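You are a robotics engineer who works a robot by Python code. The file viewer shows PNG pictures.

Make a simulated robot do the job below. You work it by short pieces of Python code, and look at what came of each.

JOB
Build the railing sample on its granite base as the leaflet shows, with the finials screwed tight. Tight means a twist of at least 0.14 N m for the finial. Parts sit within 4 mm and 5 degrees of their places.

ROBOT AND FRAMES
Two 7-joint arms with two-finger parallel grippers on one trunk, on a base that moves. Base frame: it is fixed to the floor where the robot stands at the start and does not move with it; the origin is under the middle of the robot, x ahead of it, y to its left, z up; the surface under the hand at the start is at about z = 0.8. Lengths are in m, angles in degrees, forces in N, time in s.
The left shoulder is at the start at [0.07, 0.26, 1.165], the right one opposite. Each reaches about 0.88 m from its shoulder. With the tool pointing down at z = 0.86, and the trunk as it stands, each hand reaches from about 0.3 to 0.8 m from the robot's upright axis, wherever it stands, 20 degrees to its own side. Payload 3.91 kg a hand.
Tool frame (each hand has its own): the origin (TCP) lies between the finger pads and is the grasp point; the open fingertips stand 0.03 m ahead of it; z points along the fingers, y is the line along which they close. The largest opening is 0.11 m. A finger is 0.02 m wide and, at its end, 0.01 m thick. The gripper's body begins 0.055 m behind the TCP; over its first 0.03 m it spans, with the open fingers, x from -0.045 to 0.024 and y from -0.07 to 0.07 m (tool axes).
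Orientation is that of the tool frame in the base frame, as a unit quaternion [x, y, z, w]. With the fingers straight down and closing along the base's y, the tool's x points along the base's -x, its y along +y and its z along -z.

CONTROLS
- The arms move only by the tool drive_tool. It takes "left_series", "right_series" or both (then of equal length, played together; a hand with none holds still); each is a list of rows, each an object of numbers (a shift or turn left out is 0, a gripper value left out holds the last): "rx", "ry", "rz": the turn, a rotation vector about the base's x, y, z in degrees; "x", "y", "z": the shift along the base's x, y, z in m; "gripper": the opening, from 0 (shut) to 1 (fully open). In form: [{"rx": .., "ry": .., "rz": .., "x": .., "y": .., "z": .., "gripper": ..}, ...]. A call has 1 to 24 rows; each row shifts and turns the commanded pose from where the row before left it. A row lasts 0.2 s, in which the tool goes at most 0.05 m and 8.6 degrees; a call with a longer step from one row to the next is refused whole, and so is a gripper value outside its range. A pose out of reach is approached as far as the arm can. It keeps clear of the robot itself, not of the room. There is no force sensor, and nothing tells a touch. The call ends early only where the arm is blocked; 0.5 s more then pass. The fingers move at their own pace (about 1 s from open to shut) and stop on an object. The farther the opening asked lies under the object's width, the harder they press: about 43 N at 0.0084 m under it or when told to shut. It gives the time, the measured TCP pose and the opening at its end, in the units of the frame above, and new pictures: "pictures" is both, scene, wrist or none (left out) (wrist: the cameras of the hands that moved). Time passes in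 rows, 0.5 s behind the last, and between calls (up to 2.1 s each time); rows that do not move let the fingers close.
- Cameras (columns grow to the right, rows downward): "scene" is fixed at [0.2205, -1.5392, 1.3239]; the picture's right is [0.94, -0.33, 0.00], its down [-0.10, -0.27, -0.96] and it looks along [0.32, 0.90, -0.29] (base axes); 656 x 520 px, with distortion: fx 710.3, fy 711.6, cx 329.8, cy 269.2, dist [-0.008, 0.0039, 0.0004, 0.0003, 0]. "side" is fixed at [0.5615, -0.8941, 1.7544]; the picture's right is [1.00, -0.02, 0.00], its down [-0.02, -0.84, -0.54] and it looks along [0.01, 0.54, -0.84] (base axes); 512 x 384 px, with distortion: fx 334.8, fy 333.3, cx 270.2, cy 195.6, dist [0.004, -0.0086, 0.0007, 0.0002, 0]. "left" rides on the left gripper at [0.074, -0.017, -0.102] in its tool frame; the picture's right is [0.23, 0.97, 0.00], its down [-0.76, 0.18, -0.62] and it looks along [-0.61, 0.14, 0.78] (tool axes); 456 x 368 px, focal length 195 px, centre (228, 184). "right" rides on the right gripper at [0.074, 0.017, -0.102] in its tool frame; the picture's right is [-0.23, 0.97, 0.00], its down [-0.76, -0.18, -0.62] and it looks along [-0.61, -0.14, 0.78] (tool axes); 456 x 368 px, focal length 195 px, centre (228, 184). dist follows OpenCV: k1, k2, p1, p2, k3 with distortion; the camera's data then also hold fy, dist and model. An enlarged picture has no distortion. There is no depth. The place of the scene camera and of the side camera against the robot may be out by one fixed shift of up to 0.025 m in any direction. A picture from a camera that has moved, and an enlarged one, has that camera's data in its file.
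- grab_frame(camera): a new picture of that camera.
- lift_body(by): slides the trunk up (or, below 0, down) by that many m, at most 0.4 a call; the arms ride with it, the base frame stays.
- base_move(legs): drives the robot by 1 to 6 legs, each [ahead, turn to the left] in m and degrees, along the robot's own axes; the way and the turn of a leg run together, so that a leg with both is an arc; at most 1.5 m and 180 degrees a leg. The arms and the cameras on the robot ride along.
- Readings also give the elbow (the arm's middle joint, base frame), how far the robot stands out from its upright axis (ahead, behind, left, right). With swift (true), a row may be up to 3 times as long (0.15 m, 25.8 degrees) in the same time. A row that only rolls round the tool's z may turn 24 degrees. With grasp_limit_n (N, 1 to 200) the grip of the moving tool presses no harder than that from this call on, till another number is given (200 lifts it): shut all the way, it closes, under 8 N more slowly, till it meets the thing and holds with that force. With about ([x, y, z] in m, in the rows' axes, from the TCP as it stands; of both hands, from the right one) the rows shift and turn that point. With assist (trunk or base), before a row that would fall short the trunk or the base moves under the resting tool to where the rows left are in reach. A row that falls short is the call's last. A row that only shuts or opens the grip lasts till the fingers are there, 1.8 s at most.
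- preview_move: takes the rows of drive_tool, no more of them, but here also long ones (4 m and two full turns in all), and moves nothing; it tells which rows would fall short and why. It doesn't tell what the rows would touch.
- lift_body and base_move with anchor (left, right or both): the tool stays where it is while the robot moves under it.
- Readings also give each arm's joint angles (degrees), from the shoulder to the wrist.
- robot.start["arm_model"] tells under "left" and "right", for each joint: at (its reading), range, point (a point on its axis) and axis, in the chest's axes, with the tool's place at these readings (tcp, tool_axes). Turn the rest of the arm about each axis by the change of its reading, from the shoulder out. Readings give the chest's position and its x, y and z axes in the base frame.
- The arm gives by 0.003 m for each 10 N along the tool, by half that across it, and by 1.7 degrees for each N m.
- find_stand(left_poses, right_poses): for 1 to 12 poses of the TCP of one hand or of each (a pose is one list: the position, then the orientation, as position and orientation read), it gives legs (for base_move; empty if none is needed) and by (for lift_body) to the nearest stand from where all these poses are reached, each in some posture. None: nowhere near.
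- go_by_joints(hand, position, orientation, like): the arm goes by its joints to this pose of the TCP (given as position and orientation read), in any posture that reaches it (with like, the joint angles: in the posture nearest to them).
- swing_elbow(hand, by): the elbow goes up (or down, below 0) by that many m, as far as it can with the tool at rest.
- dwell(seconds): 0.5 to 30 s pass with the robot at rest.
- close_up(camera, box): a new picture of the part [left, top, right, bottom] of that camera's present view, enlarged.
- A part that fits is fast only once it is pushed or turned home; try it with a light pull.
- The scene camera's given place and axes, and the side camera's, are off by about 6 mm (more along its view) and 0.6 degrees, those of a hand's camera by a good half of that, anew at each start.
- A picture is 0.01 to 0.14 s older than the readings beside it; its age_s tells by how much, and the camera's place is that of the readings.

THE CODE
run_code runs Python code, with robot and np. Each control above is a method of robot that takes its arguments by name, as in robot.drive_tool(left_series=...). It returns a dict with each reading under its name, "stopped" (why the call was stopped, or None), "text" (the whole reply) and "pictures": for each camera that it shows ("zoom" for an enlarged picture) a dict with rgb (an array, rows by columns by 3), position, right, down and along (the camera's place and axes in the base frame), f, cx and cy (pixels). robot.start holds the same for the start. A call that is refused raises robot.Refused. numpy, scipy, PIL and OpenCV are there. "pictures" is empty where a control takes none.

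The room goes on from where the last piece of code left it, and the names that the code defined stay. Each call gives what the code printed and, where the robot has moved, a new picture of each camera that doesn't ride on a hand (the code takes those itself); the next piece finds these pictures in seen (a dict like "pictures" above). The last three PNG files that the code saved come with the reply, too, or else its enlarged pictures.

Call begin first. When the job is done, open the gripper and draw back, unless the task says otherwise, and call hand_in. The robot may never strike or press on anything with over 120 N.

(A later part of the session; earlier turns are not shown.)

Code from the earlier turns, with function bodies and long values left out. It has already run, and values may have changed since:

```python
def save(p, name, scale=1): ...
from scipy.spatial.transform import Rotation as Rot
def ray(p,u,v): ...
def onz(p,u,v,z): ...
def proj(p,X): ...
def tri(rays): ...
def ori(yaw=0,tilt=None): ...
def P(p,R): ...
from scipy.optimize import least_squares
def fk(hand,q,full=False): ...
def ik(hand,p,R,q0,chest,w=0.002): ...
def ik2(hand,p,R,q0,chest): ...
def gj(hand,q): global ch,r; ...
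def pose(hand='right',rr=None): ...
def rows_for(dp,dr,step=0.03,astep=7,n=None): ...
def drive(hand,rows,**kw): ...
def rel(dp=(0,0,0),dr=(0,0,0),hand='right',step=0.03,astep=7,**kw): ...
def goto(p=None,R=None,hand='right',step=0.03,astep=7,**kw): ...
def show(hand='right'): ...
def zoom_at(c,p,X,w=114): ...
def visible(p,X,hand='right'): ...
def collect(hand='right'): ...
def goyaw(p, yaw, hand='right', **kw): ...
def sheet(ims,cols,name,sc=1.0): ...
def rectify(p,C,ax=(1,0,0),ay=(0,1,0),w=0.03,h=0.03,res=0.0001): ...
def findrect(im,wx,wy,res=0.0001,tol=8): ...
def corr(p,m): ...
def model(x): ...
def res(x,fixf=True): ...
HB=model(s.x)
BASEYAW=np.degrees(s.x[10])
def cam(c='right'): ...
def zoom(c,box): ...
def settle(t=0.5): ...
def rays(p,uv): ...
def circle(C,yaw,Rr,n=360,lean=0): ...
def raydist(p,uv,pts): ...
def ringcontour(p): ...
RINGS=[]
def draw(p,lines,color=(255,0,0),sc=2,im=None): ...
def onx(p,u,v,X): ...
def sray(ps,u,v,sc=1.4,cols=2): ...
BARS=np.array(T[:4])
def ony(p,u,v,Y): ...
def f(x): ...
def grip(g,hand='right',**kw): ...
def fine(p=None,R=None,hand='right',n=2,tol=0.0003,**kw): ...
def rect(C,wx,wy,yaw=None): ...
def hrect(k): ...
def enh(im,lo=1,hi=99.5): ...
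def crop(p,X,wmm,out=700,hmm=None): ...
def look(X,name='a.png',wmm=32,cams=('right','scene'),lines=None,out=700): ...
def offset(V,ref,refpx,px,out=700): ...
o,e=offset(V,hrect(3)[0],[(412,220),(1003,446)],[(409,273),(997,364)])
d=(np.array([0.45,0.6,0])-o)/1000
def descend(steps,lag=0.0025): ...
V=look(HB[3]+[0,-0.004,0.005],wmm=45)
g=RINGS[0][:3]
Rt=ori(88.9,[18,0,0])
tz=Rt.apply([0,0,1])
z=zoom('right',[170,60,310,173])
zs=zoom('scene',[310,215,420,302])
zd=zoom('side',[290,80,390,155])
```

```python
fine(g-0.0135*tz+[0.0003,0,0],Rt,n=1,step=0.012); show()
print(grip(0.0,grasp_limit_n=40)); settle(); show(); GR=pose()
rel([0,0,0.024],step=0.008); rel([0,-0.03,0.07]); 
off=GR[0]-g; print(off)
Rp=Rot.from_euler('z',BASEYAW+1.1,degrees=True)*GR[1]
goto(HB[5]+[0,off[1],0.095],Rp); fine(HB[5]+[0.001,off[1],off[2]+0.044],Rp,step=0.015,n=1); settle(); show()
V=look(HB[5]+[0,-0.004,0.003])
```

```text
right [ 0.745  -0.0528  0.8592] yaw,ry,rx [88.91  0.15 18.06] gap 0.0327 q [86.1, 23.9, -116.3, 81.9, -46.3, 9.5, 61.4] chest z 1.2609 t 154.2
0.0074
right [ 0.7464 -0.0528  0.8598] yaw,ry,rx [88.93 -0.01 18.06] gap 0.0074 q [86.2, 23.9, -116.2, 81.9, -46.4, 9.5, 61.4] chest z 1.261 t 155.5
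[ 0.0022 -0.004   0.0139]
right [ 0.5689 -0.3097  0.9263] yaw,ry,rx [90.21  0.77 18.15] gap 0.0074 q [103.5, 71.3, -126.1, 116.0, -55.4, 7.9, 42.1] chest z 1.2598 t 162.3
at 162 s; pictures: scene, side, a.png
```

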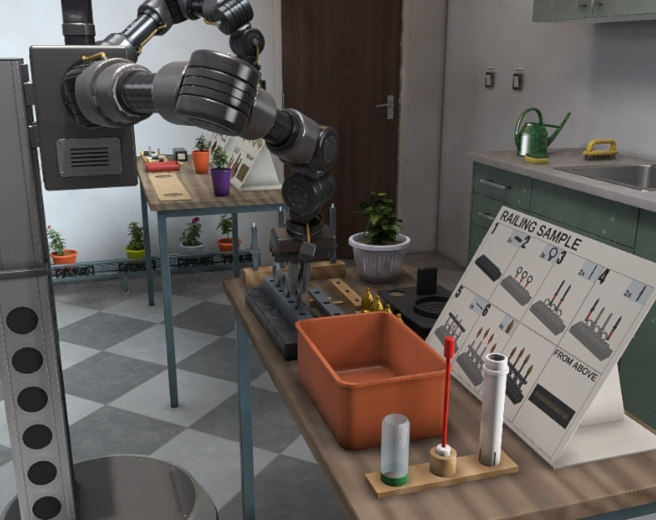

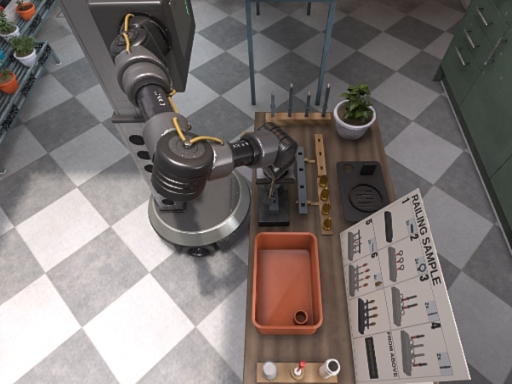

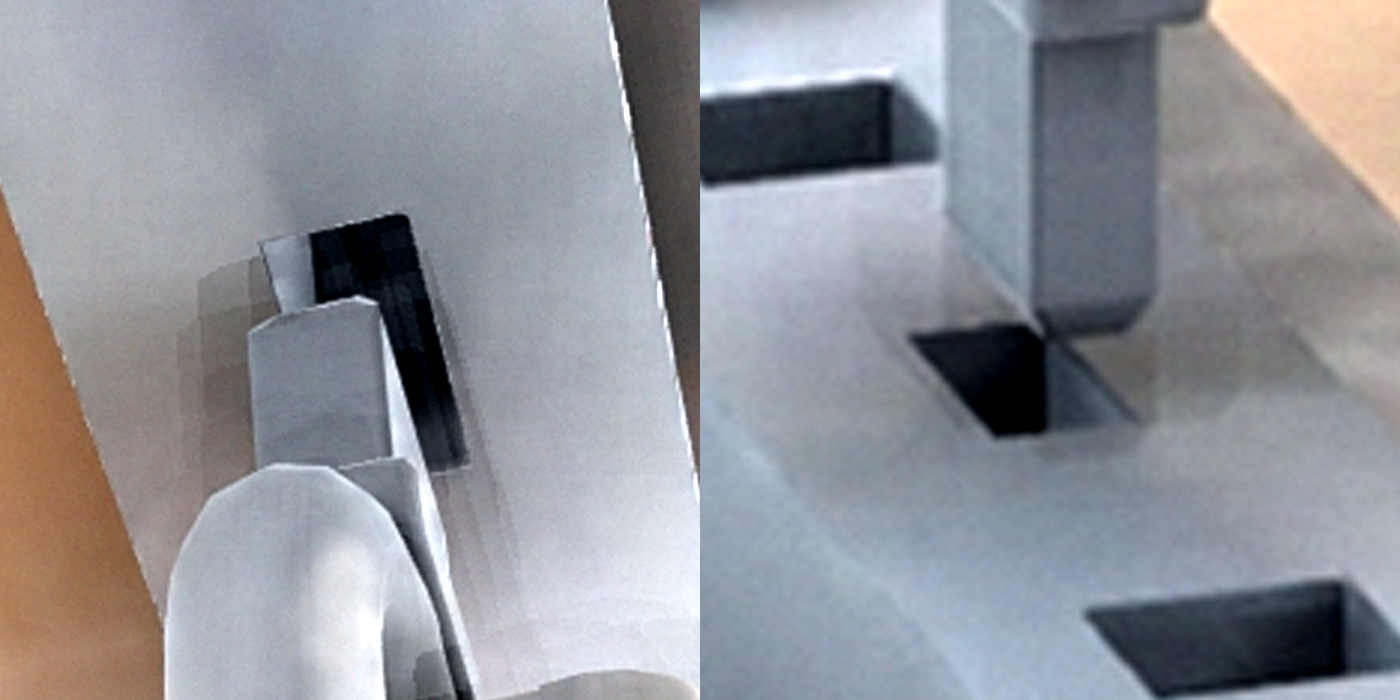

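```python
o,e=offset(V,hrect(5)[0],[(409,212),(995,438)],[(378,304),(1032,314)]); print(o,e)
pp=pose()[0]; tipv=HB[5]+[0.002,0,0.005]-pp
drive('right',rows_for((np.array([0.45,0.6,3.8])-o)/1000,[0,-0.6,0],step=0.002),about=list(tipv)); settle(); show()
V=look(HB[5]+[0,-0.004,0.003])
```

```text
[ 1.8523 -0.0178  5.7986] [0.03 0.03]
right [ 0.5682 -0.3088  0.9234] yaw,ry,rx [90.32  0.05 18.55] gap 0.0074 q [103.2, 71.9, -126.1, 116.5, -54.8, 7.3, 41.7] chest z 1.2598 t 163.4
at 163 s; pictures: scene, side, a.png
```

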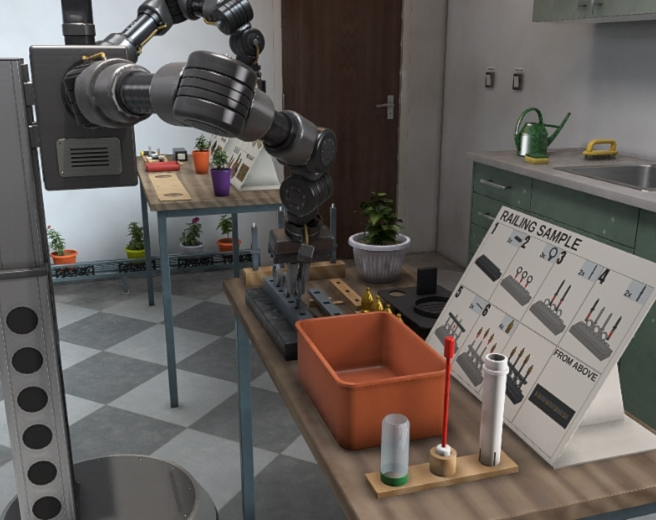

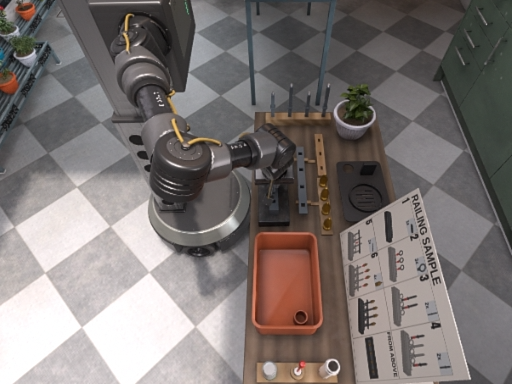

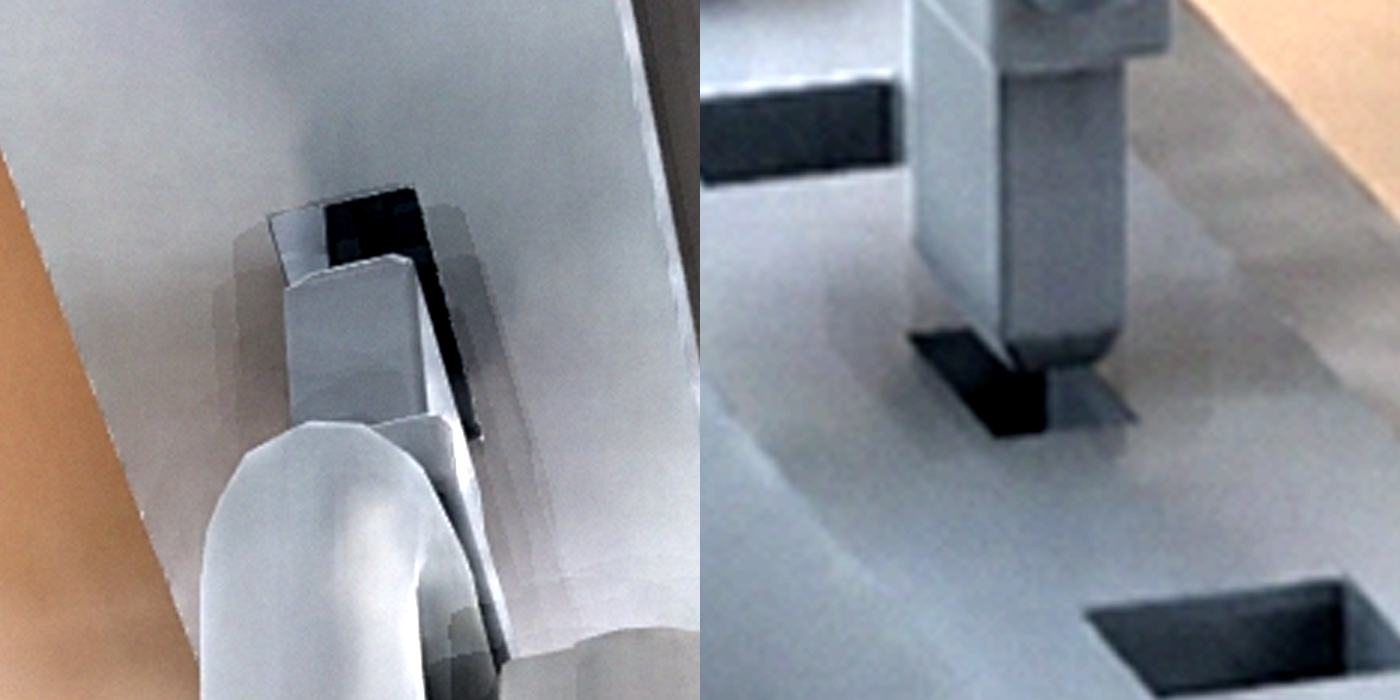

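```python
o,e=offset(V,hrect(5)[0],[(415,184),(995,438)],[(414,261),(1002,343)]); print(o,e)
d=(np.array([0.45,0.6,0])-o)/1000; d[2]=0; rel(d)
lag=descend([0.006,0.006,0.005,0.002,0.002,0.002])
V=look(HB[5]+[0,-0.004,0.005],wmm=45)
```

```text
[0.5213 0.6228 4.3417] [0.05 0.05]
[ 0.5671 -0.3081  0.9182] lag 0.9
[ 0.5668 -0.3084  0.9124] lag 1.1
[ 0.5664 -0.3089  0.9066] lag 0.3
[ 0.5671 -0.3083  0.9042] lag -0.1
[ 0.5671 -0.3083  0.9042] lag 1.9
[ 0.5671 -0.3082  0.9042] lag 3.9
at 168 s; pictures: scene, side, a.png
```

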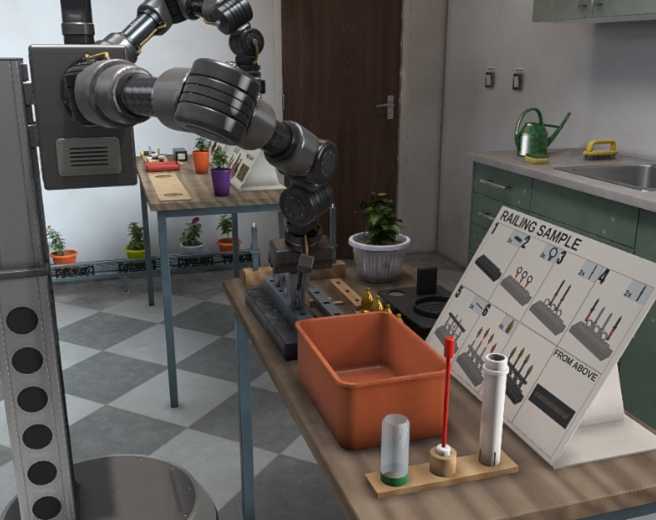

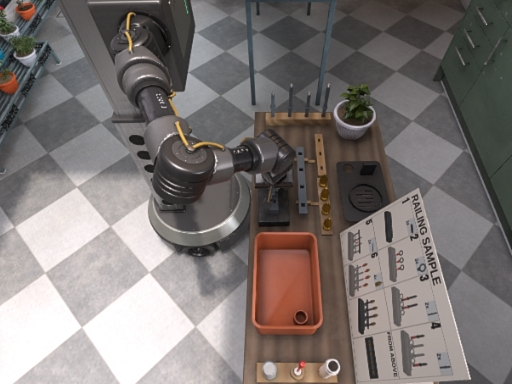

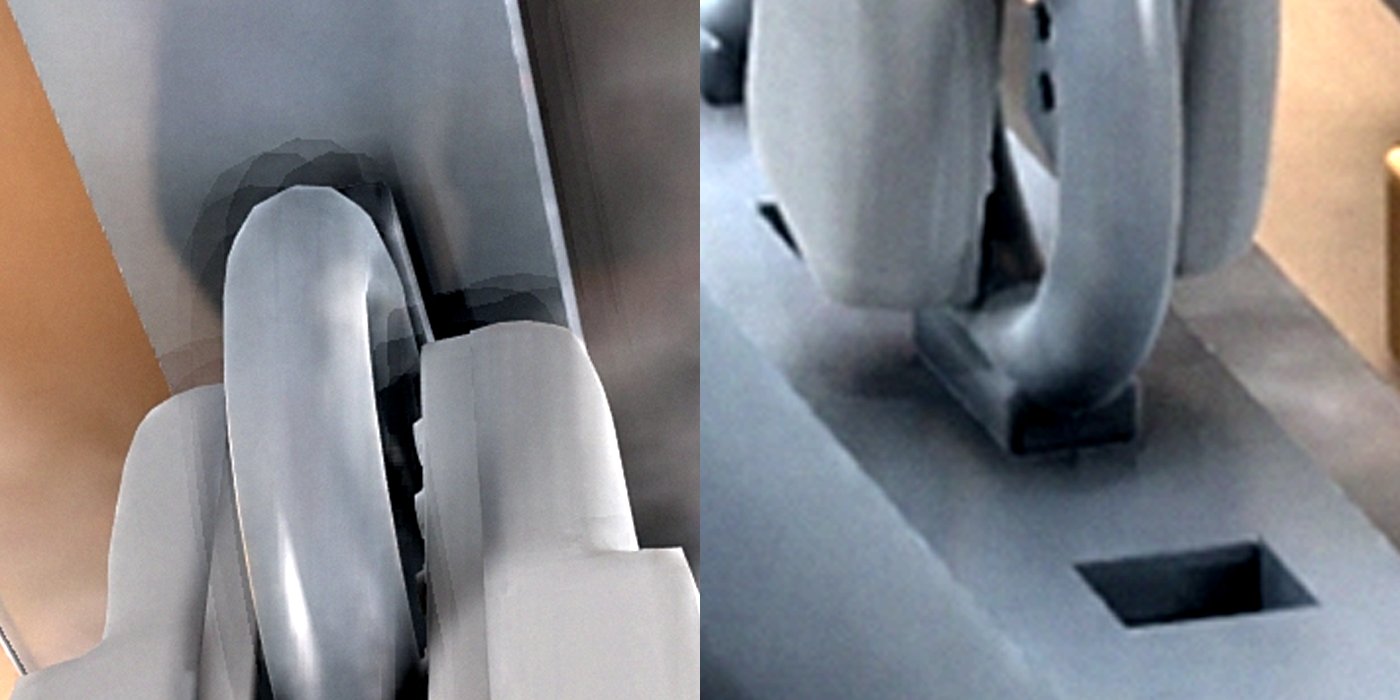

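```python
rel([0,0,0.0035]); grip(0.25); rel([0,-0.01,0.07],step=0.02); grip(0.35)
goto([0.62,-0.2,1.06],ori(110)); goyaw([0.64,-0.05,1.06],178.7)
b=BARS[1]
goto(b+[0,0,0.07],ori(178.7)); fine(b+[0,0,0.04],ori(178.7),n=1); settle(); show()
def barlines(b,yaw=-1.3,L=0.15):
    t=rect(b-[0,0,0.0115],0.012,0.012,yaw); bt=rect(b-[0,0,L],0.012,0.012,yaw)
    return [t,bt]+[[t[i],bt[i]] for i in range(4)]
z=zoom('right',[160,40,320,169]); zs=zoom('scene',[240,170,349,256])
sheet([draw(z,barlines(b),sc=1.5),zs],2,'a.png')
```

```text
right [0.6425 0.0663 1.0224] yaw,ry,rx [178.51   0.23   0.  ] gap 0.0387 q [108.5, 3.2, -111.8, 103.6, -65.5, 13.3, 11.3] chest z 1.2667 t 179.7
at 180 s; pictures: scene, side, a.png
```

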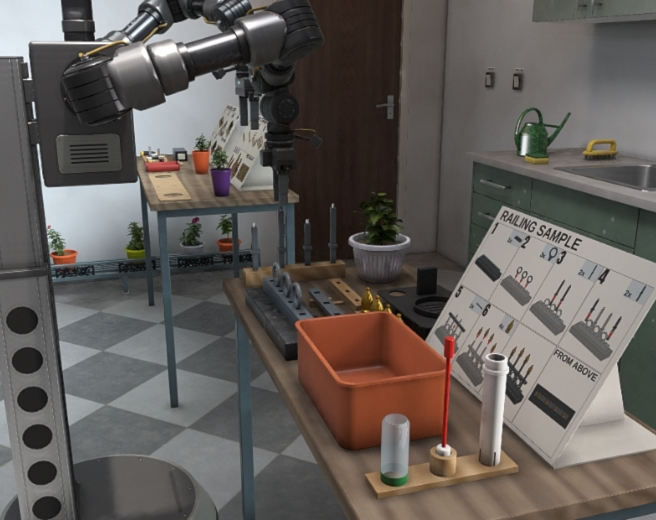

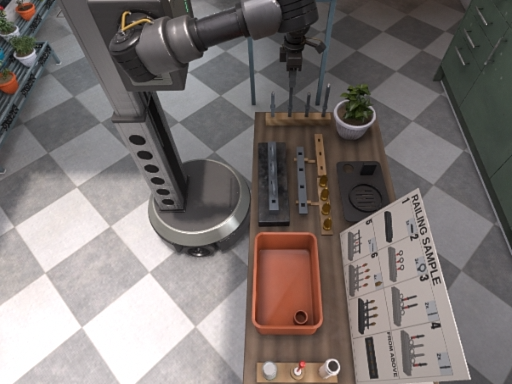

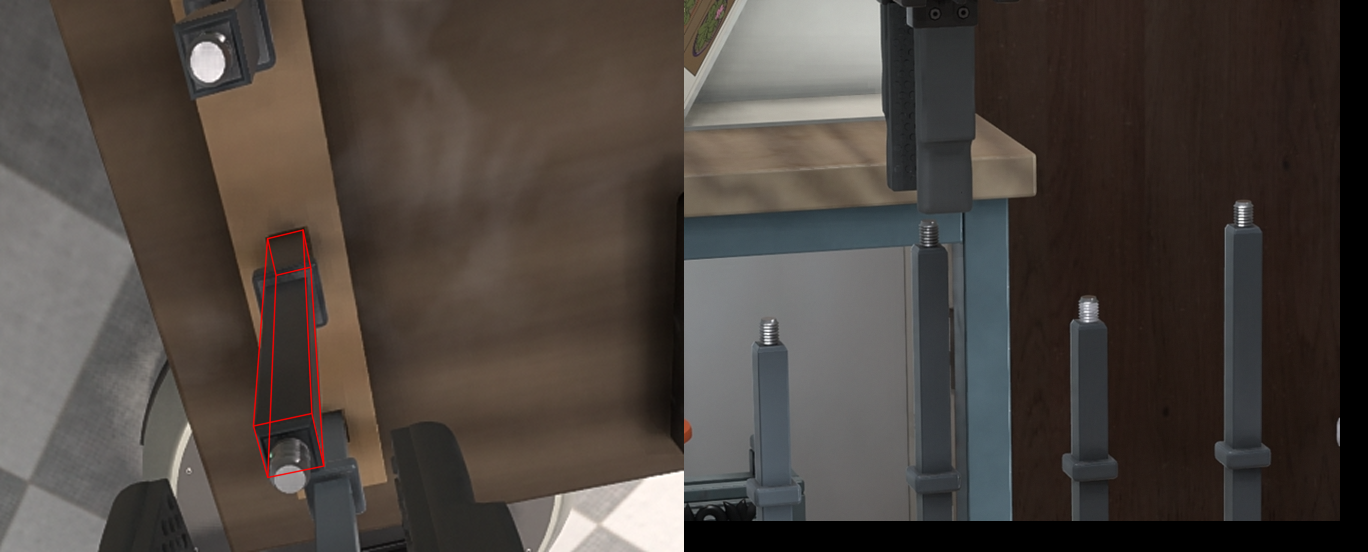

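```python
fine(b+[0,0,-0.02],ori(178.7),n=1,step=0.015); show()
z0=zoom('right',[160,60,320,189])
print(grip(0.0,grasp_limit_n=42)); settle(); show(); GR=pose()
z1=zoom('right',[160,60,320,189])
rel([0,0,0.04],step=0.005); settle(); show()
z2=zoom('right',[160,60,320,189]); zs=zoom('scene',[240,195,349,281])
sheet([z0,z1,z2],3,'a.png'); save(zs,'b.png',1.6)
```

```text
right [0.6399 0.0658 0.9627] yaw,ry,rx [178.97   0.23   0.12] gap 0.0387 q [101.7, 2.1, -115.3, 101.5, -63.4, 6.9, 9.5] chest z 1.2667 t 181.5
0.0119
right [0.6401 0.0659 0.9625] yaw,ry,rx [178.97   0.23   0.12] gap 0.0118 q [101.7, 2.2, -115.3, 101.5, -63.3, 6.9, 9.5] chest z 1.2667 t 182.8
right [0.6406 0.0662 1.0014] yaw,ry,rx [178.97   0.23   0.12] gap 0.0118 q [105.7, 3.1, -112.4, 103.3, -65.5, 10.7, 10.5] chest z 1.2667 t 185.3
at 185 s; pictures: scene, side, a.png, b.png
```

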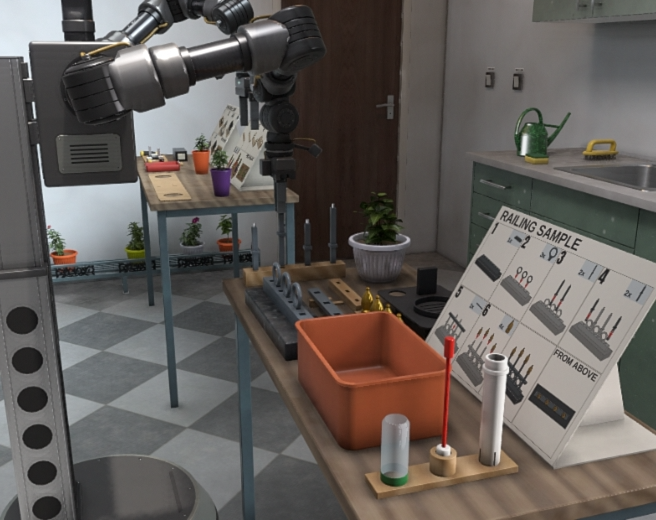

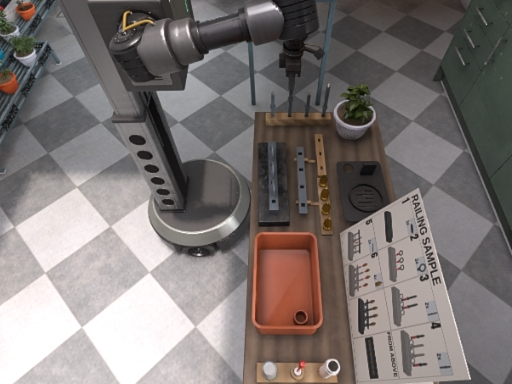

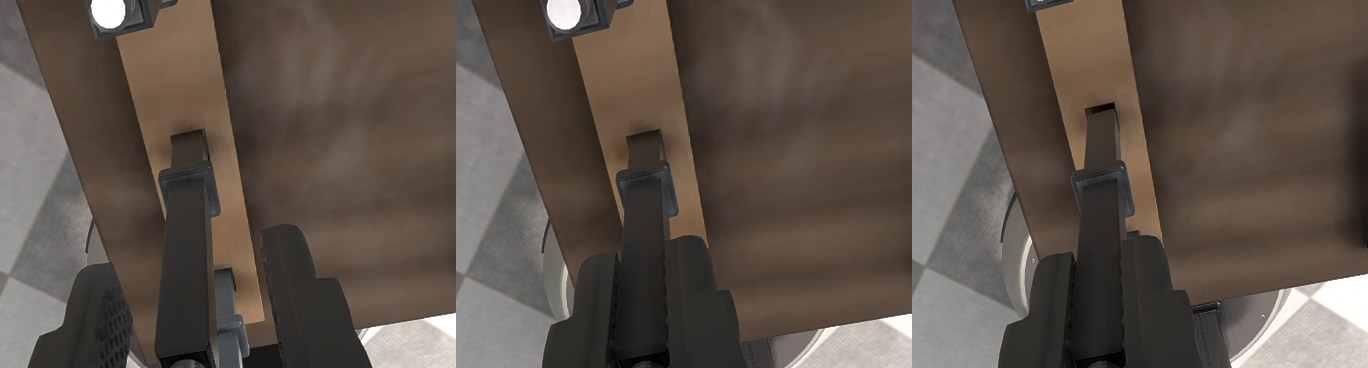

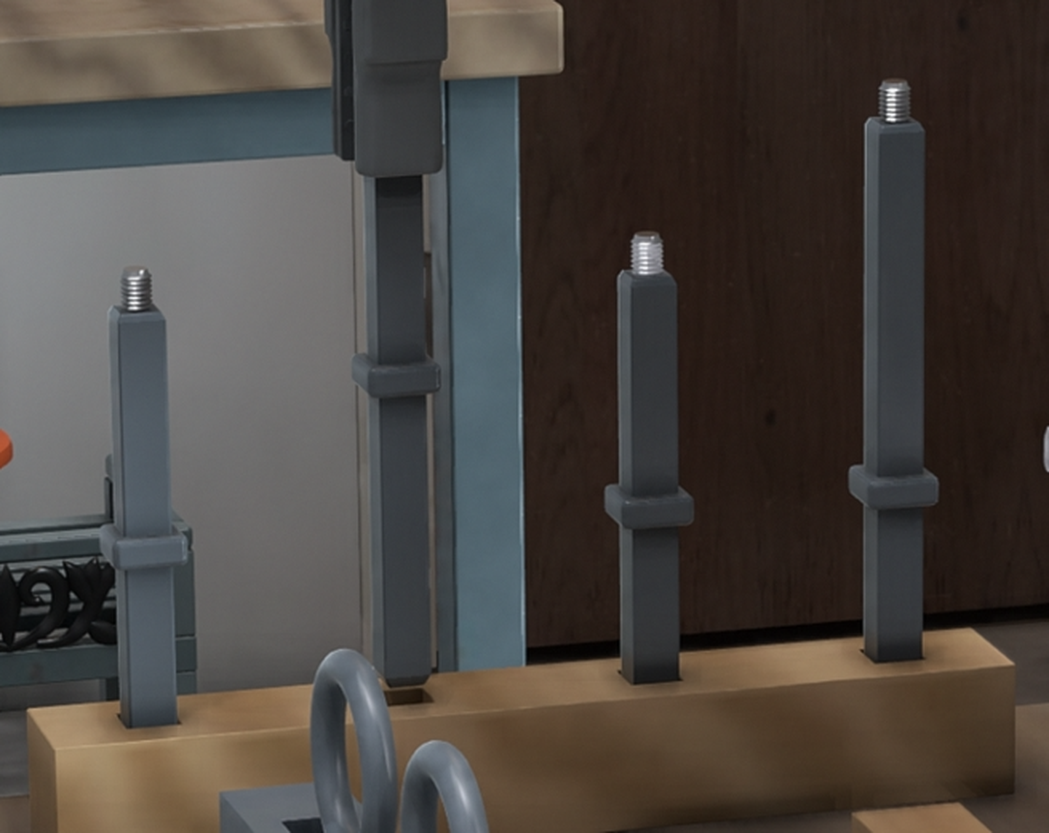

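```python
off=GR[0]-b; print(off); LB=0.1636
Rp=Rot.from_euler('z',BASEYAW+1.3,degrees=True)*GR[1]
rel([0,0,0.03],step=0.015); goto([0.63,0.0,1.10],Rp); goto(HB[2]+[off[0],0,LB+0.07],Rp); fine(HB[2]+[off[0],0,LB+0.056],Rp,n=1); settle(); show()
V=look(HB[2]+[0,0,0.04],wmm=90)
```

```text
[-0.0007 -0.0012 -0.0203]
right [ 0.5671 -0.1951  1.0873] yaw,ry,rx [-179.54    0.23    0.23] gap 0.0118 q [125.7, 45.5, -119.0, 136.4, -70.7, 15.3, -3.1] chest z 1.2646 t 191.8
at 192 s; pictures: scene, side, a.png
```

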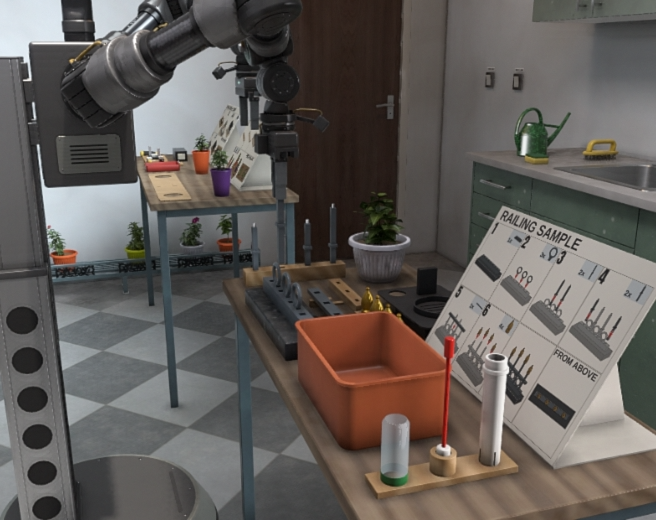

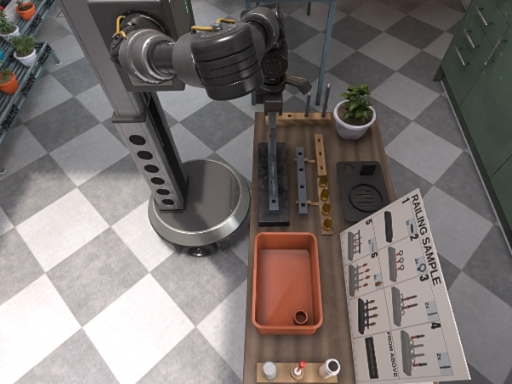

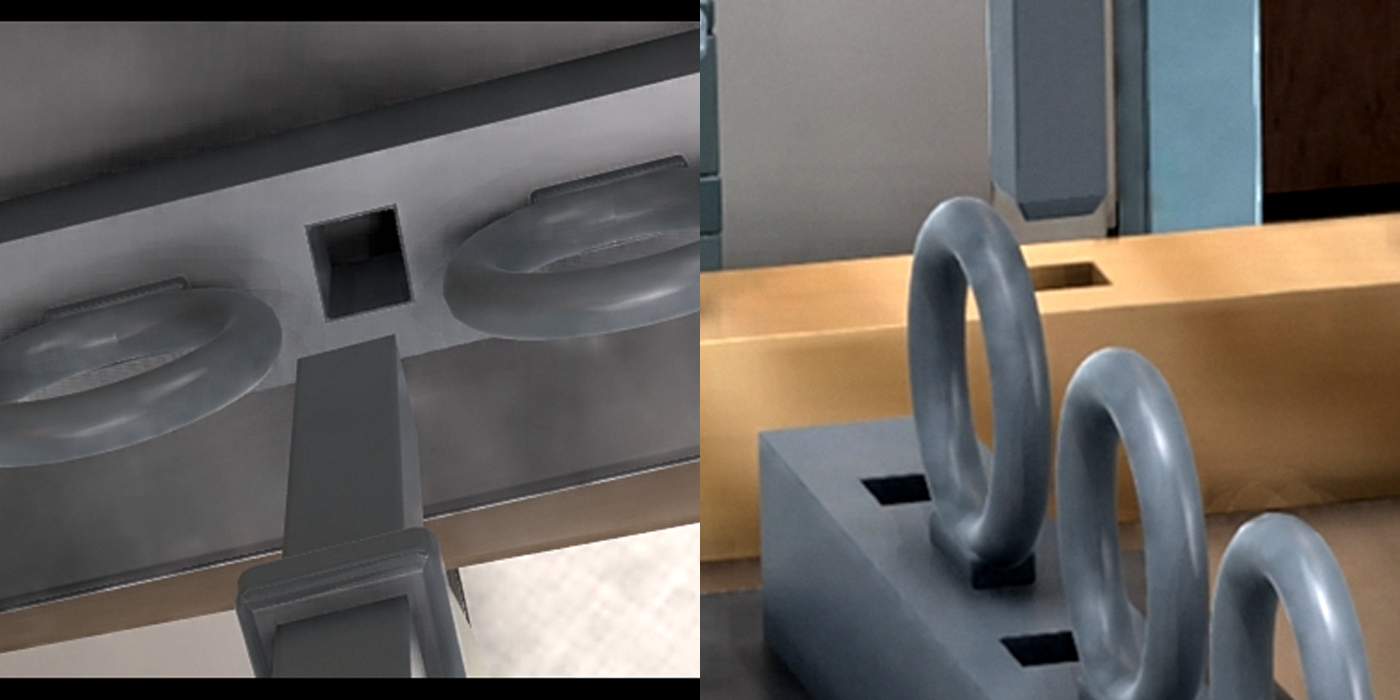

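```python
rel([0,-0.001,-0.051],step=0.01); settle(); show()
V=look(HB[2]+[0,0,0.004],wmm=36,lines=None)
```

```text
right [ 0.5668 -0.1967  1.0378] yaw,ry,rx [-179.54    0.23    0.23] gap 0.0118 q [118.2, 45.0, -121.9, 136.0, -68.2, 6.0, -3.7] chest z 1.2651 t 193.8
at 194 s; pictures: scene, side, a.png
```

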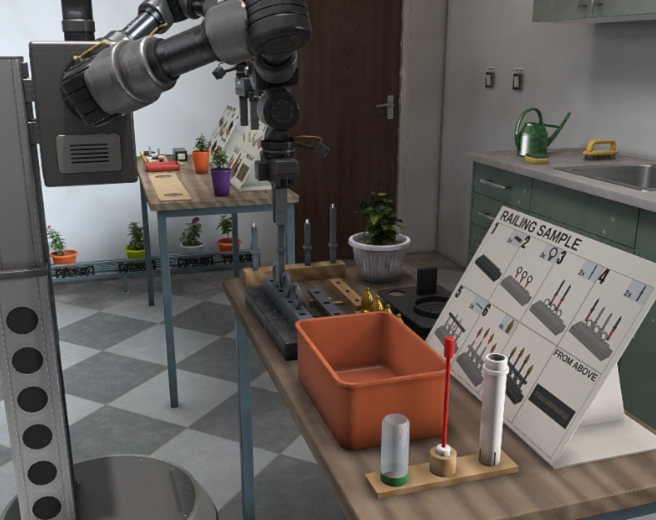

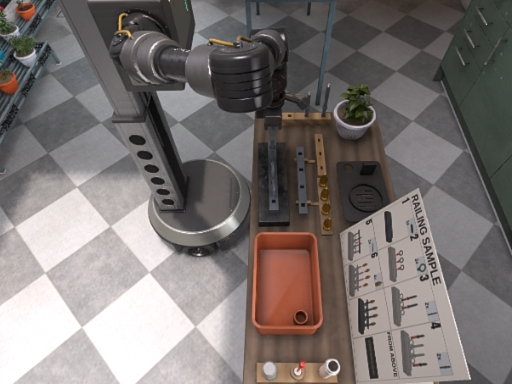

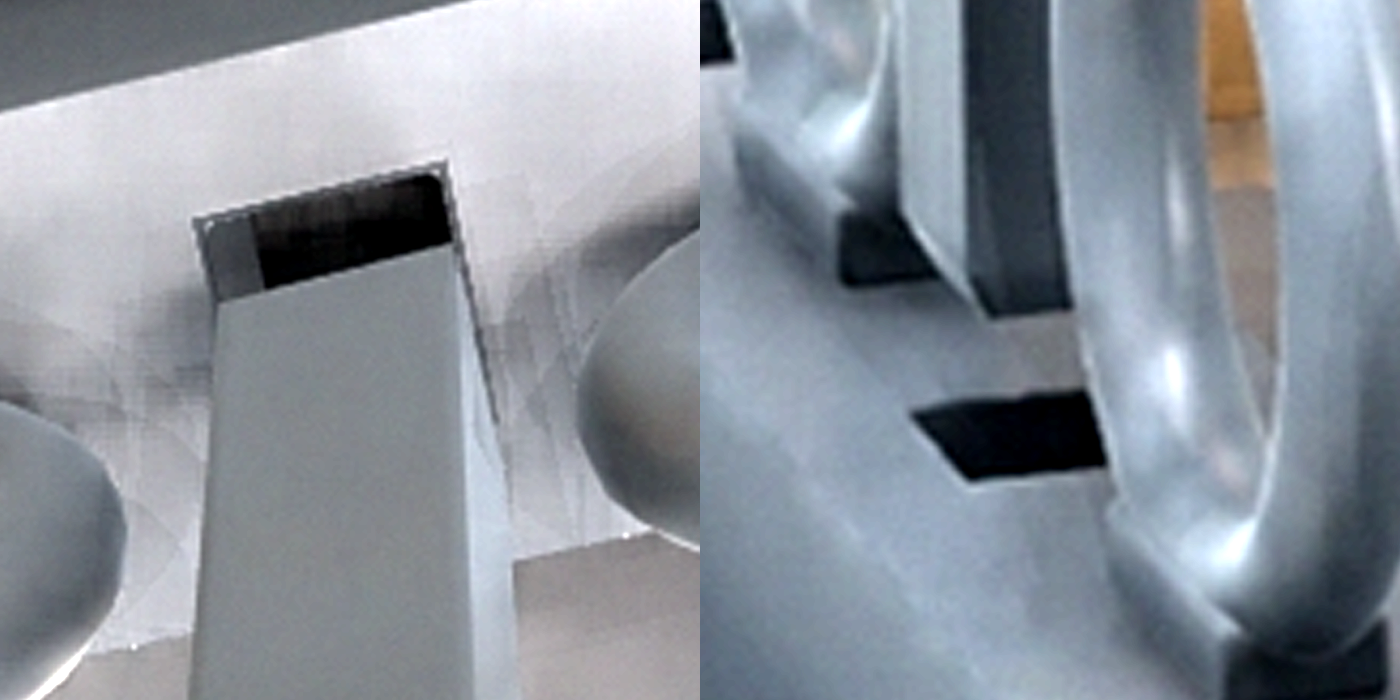

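```python
def solve_off(V,k,picks,wb=0.012,out=700):
    # picks: (view, corner index, hole px, part px); corners 0:(-,-) 1:(+,-) 2:(+,+) 3:(-,+)
    hr=hrect(k); br=rect(HB[k],wb,wb)
    def f(d):
        return np.concatenate([(proj(V[i],br[c]+d/1000)-proj(V[i],hr[c]))-(np.array(pp_)-np.array(hp)) for i,c,hp,pp_ in picks])
    s_=least_squares(f,[0,0,5.]); print(s_.x,s_.fun.round(1)); return s_.x
o=solve_off(V,2,[(0,2,(192,218),(218,304)),(0,1,(448,158),(452,241)),(1,0,(972,485),(970,280))])
rel([-o[0]/1000,-o[1]/1000,(4-o[2])/1000],step=0.003); settle(); show()
V=look(HB[2]+[0,0,0.004],wmm=36)
```

```text
[-0.6758 -0.6354 11.2542] [-6.9 -5.4  7.6 -0.1 -6.2 -1.3]
right [ 0.5672 -0.1974  1.0313] yaw,ry,rx [-179.54    0.23    0.23] gap 0.0118 q [117.0, 44.9, -122.2, 135.5, -68.0, 4.9, -4.2] chest z 1.2651 t 195.2
at 195 s; pictures: scene, side, a.png
```

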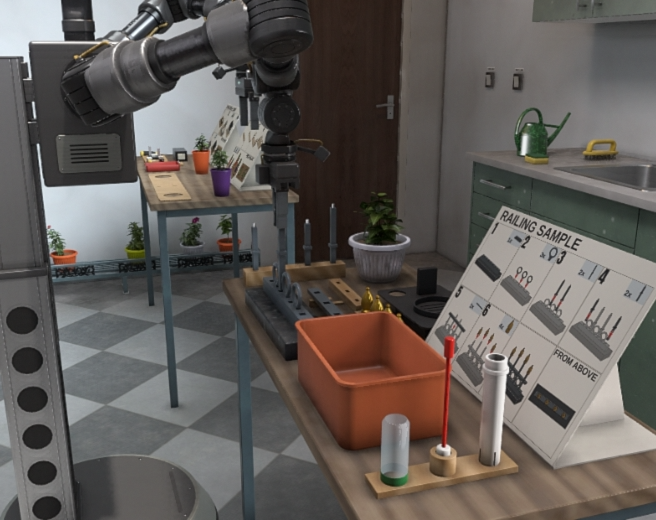

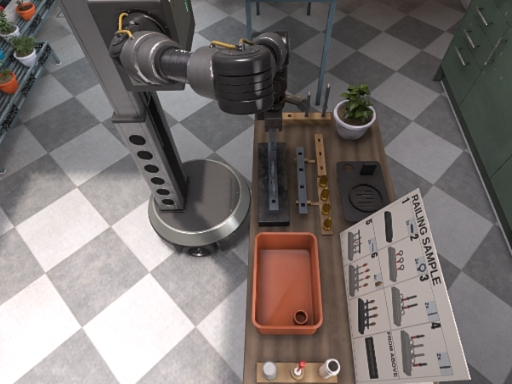

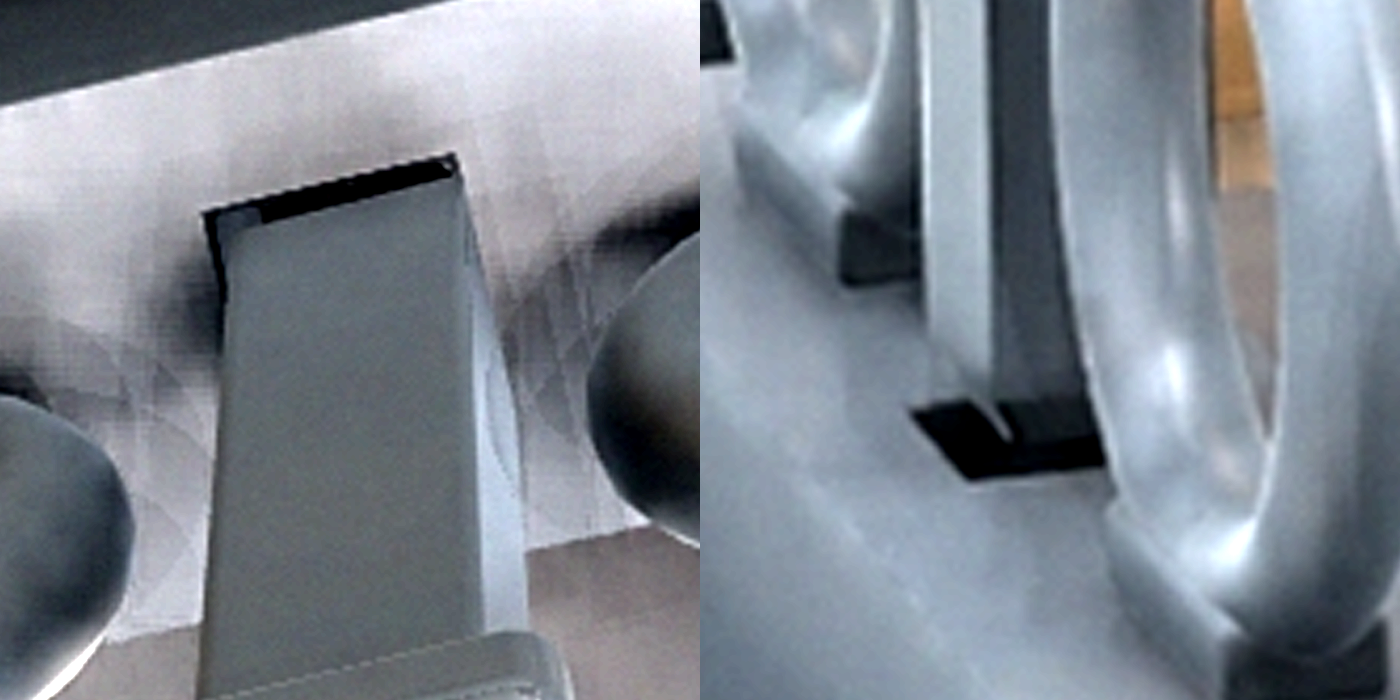

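```python
o=solve_off(V,2,[(0,2,(202,212),(231,235)),(0,1,(456,152),(462,175)),(1,0,(972,485),(996,400))],wb=0.0115)
rel([-o[0]/1000,-o[1]/1000,0])
lag=descend([0.006,0.006,0.008,0.008,0.004,0.002,0.002,0.002,0.002],lag=0.003)
V=look(HB[2]+[0,0,0.03],wmm=90)
```

```text
[ 0.5976 -0.9364  4.5625] [-0.8 -2.9  0.8  2.2 -0.7 -0.2]
[ 0.5661 -0.1973  1.0251] lag 0.6
[ 0.5673 -0.1963  1.0182] lag -0.3
[ 0.5656 -0.1966  1.0097] lag -0.8
[ 0.5675 -0.1961  1.0019] lag -0.6
[ 0.5669 -0.1968  0.9987] lag 0.2
[ 0.5667 -0.1966  0.9986] lag 2.1
[ 0.5659 -0.1954  0.9981] lag 3.6
at 202 s; pictures: scene, side, a.png
```

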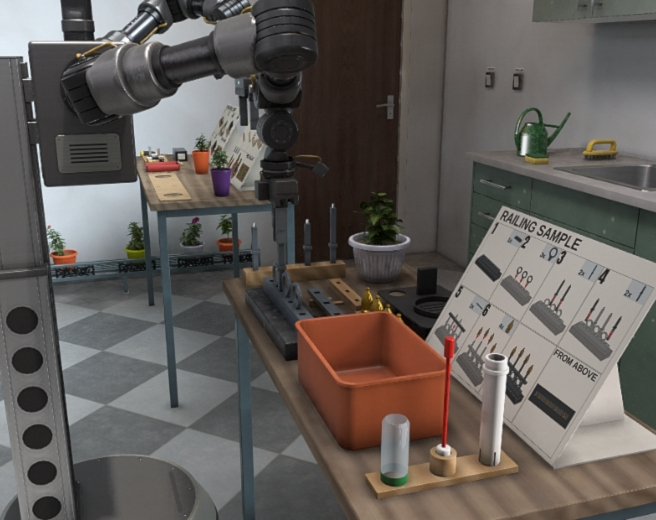

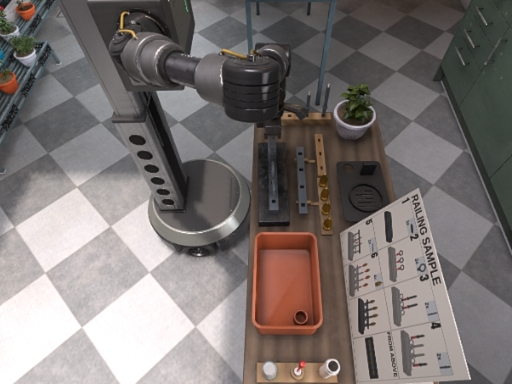

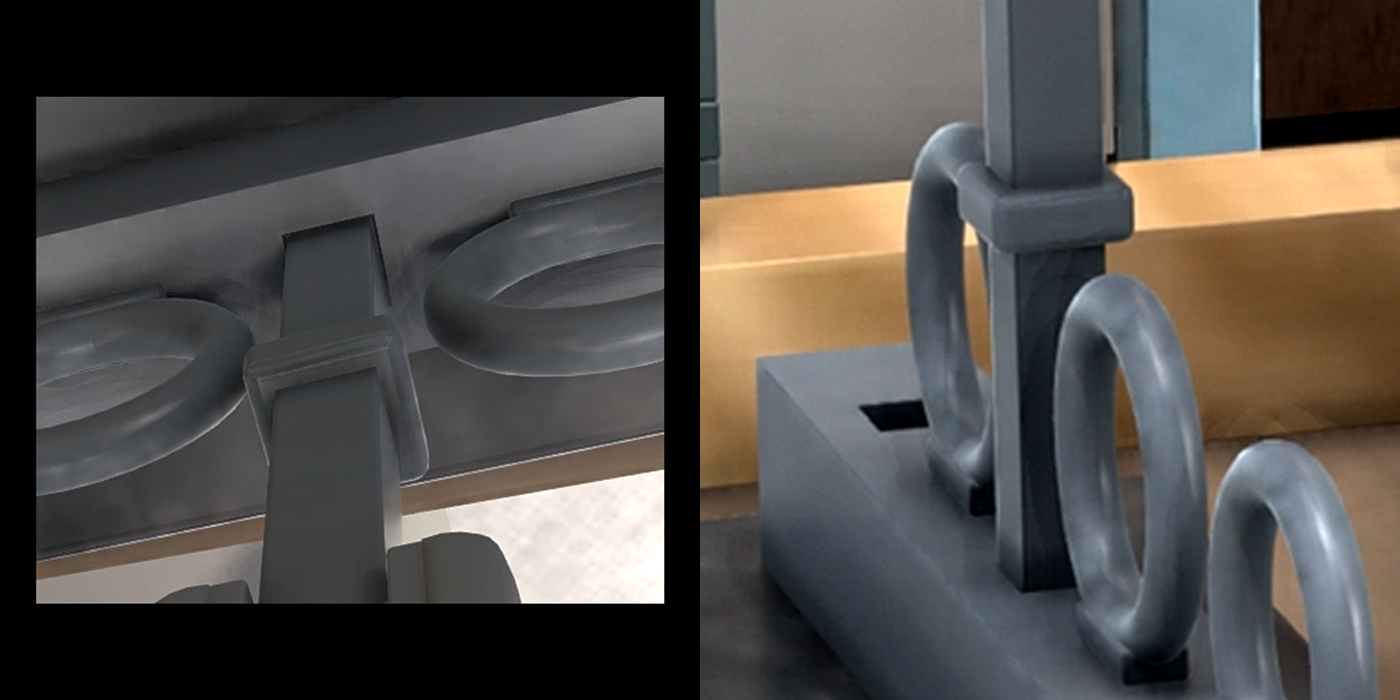

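```python
rel([0,0,0.003]); grip(0.3); rel([0,0,0.075],step=0.02)
b=BARS[3]
goto([0.68,-0.05,1.07],ori(178.7)); goto(b+[0,0,0.07],ori(178.7)); fine(b+[0,0,0.04],ori(178.7),n=1); settle(); show()
z=zoom('right',[160,40,320,169]); zs=zoom('scene',[290,140,420,243])
sheet([draw(z,barlines(b),sc=1.5),zs],2,'a.png')
```

```text
right [0.771 0.062 1.024] yaw,ry,rx [178.63   0.35  -0.11] gap 0.0328 q [106.4, -3.7, -121.0, 68.6, -65.6, 27.1, -14.9] chest z 1.2661 t 209.5
at 209 s; pictures: scene, side, a.png
```

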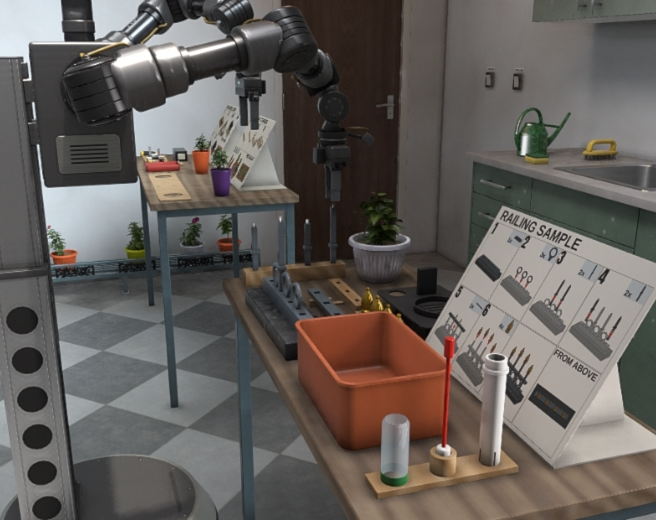

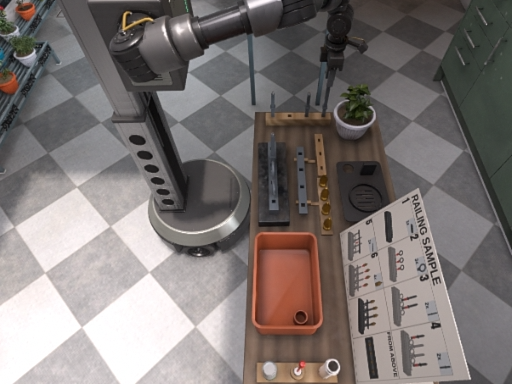

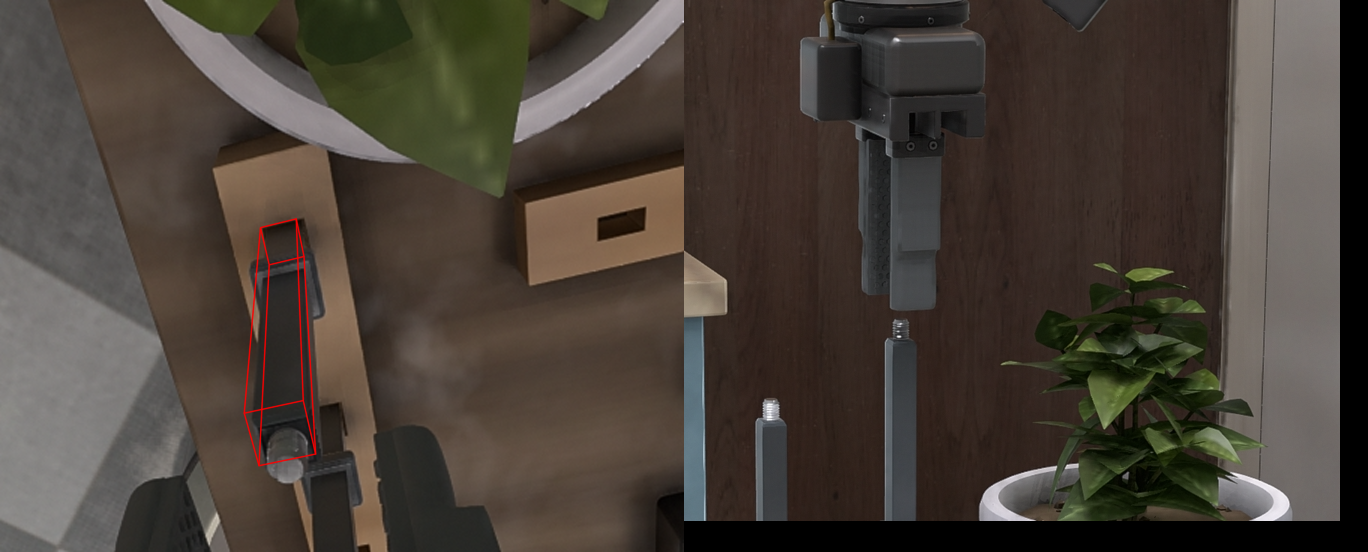

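```python
rel([-0.0005,0.0003,-0.061],step=0.015); show()
print(grip(0.0,grasp_limit_n=42)); settle(); show(); GR=pose()
rel([0,0,0.04],step=0.005); settle(); show()
zs=zoom('scene',[240,195,349,281])
Rp=Rot.from_euler('z',BASEYAW+1.3,degrees=True)*GR[1]
rel([0,0,0.02],step=0.015); goto([0.74,-0.02,1.10],Rp); goto([0.66,-0.268,1.10],Rp); goto(HB[4]+[0,0,LB+0.068],Rp); fine(HB[4]+[0,0,LB+0.056],Rp,n=1); settle(); show()
V=look(HB[4]+[0,0,0.04],wmm=90); save(zs,'b.png')
```

```text
right [0.7686 0.0625 0.9643] yaw,ry,rx [178.63   0.35  -0.11] gap 0.0328 q [100.3, -4.6, -124.1, 66.9, -61.1, 23.1, -14.2] chest z 1.2651 t 210.9
0.0116
right [0.7687 0.0627 0.9642] yaw,ry,rx [178.63   0.35  -0.11] gap 0.0115 q [100.3, -4.6, -124.1, 67.0, -61.1, 23.0, -14.2] chest z 1.2651 t 212.2
right [0.7706 0.0624 1.0034] yaw,ry,rx [178.63   0.35  -0.11] gap 0.0115 q [104.4, -4.1, -122.4, 68.2, -63.7, 25.7, -14.4] chest z 1.2651 t 214.7
right [ 0.5679 -0.2676  1.0867] yaw,ry,rx [-179.66    0.23   -0.12] gap 0.0115 q [131.2, 55.5, -127.1, 132.8, -73.9, 15.2, -18.1] chest z 1.2654 t 223.7
at 224 s; pictures: scene, side, a.png, b.png
```

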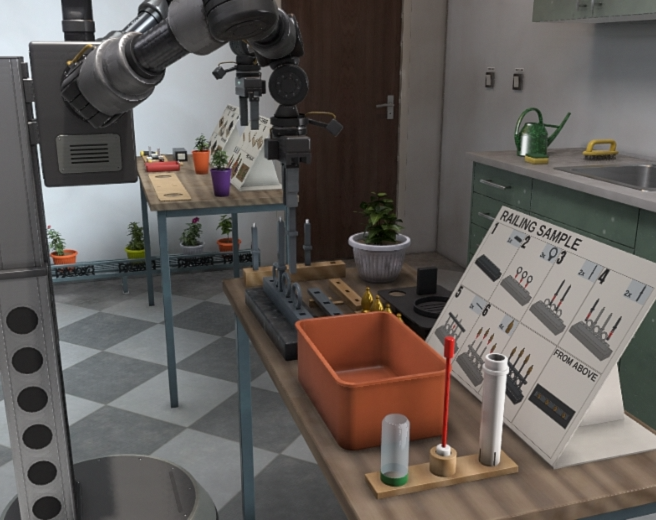

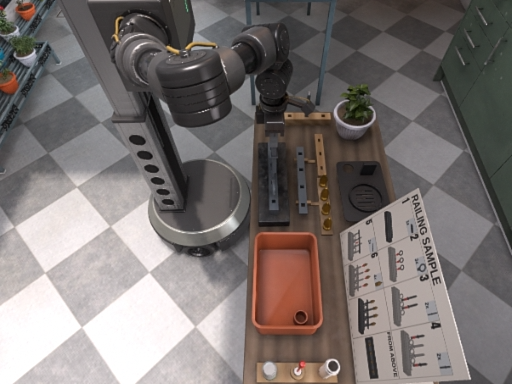

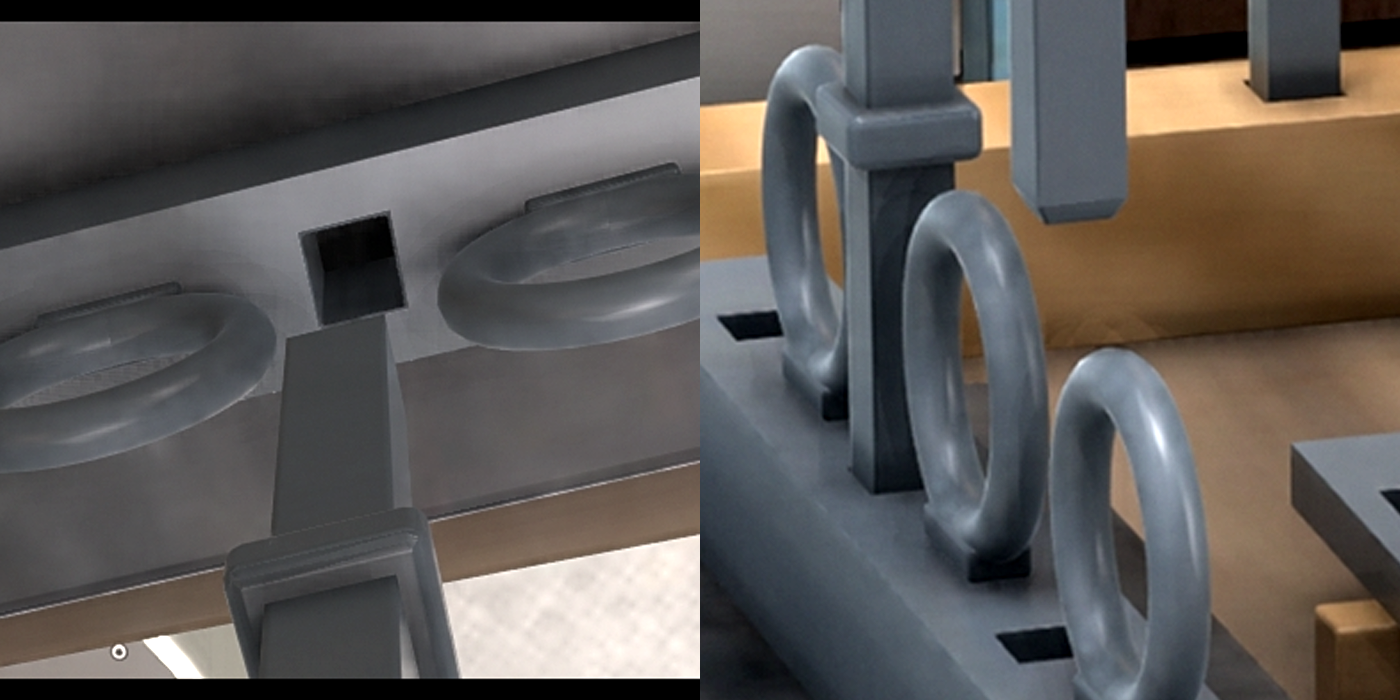

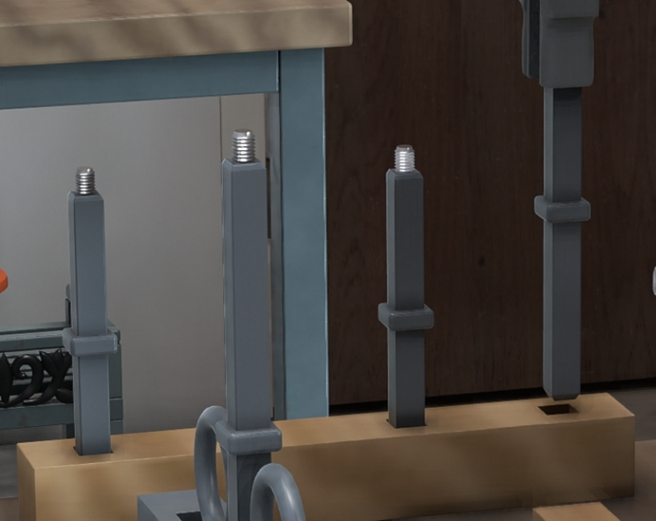

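```python
rel([-0.002,-0.0008,-0.052],step=0.01); settle(); show()
V=look(HB[4]+[0,0,0.004],wmm=36)
```

```text
right [ 0.5654 -0.2686  1.0333] yaw,ry,rx [-179.66    0.23   -0.12] gap 0.0115 q [123.7, 55.5, -130.0, 132.6, -69.5, 6.2, -18.5] chest z 1.2655 t 225.8
at 226 s; pictures: scene, side, a.png
```

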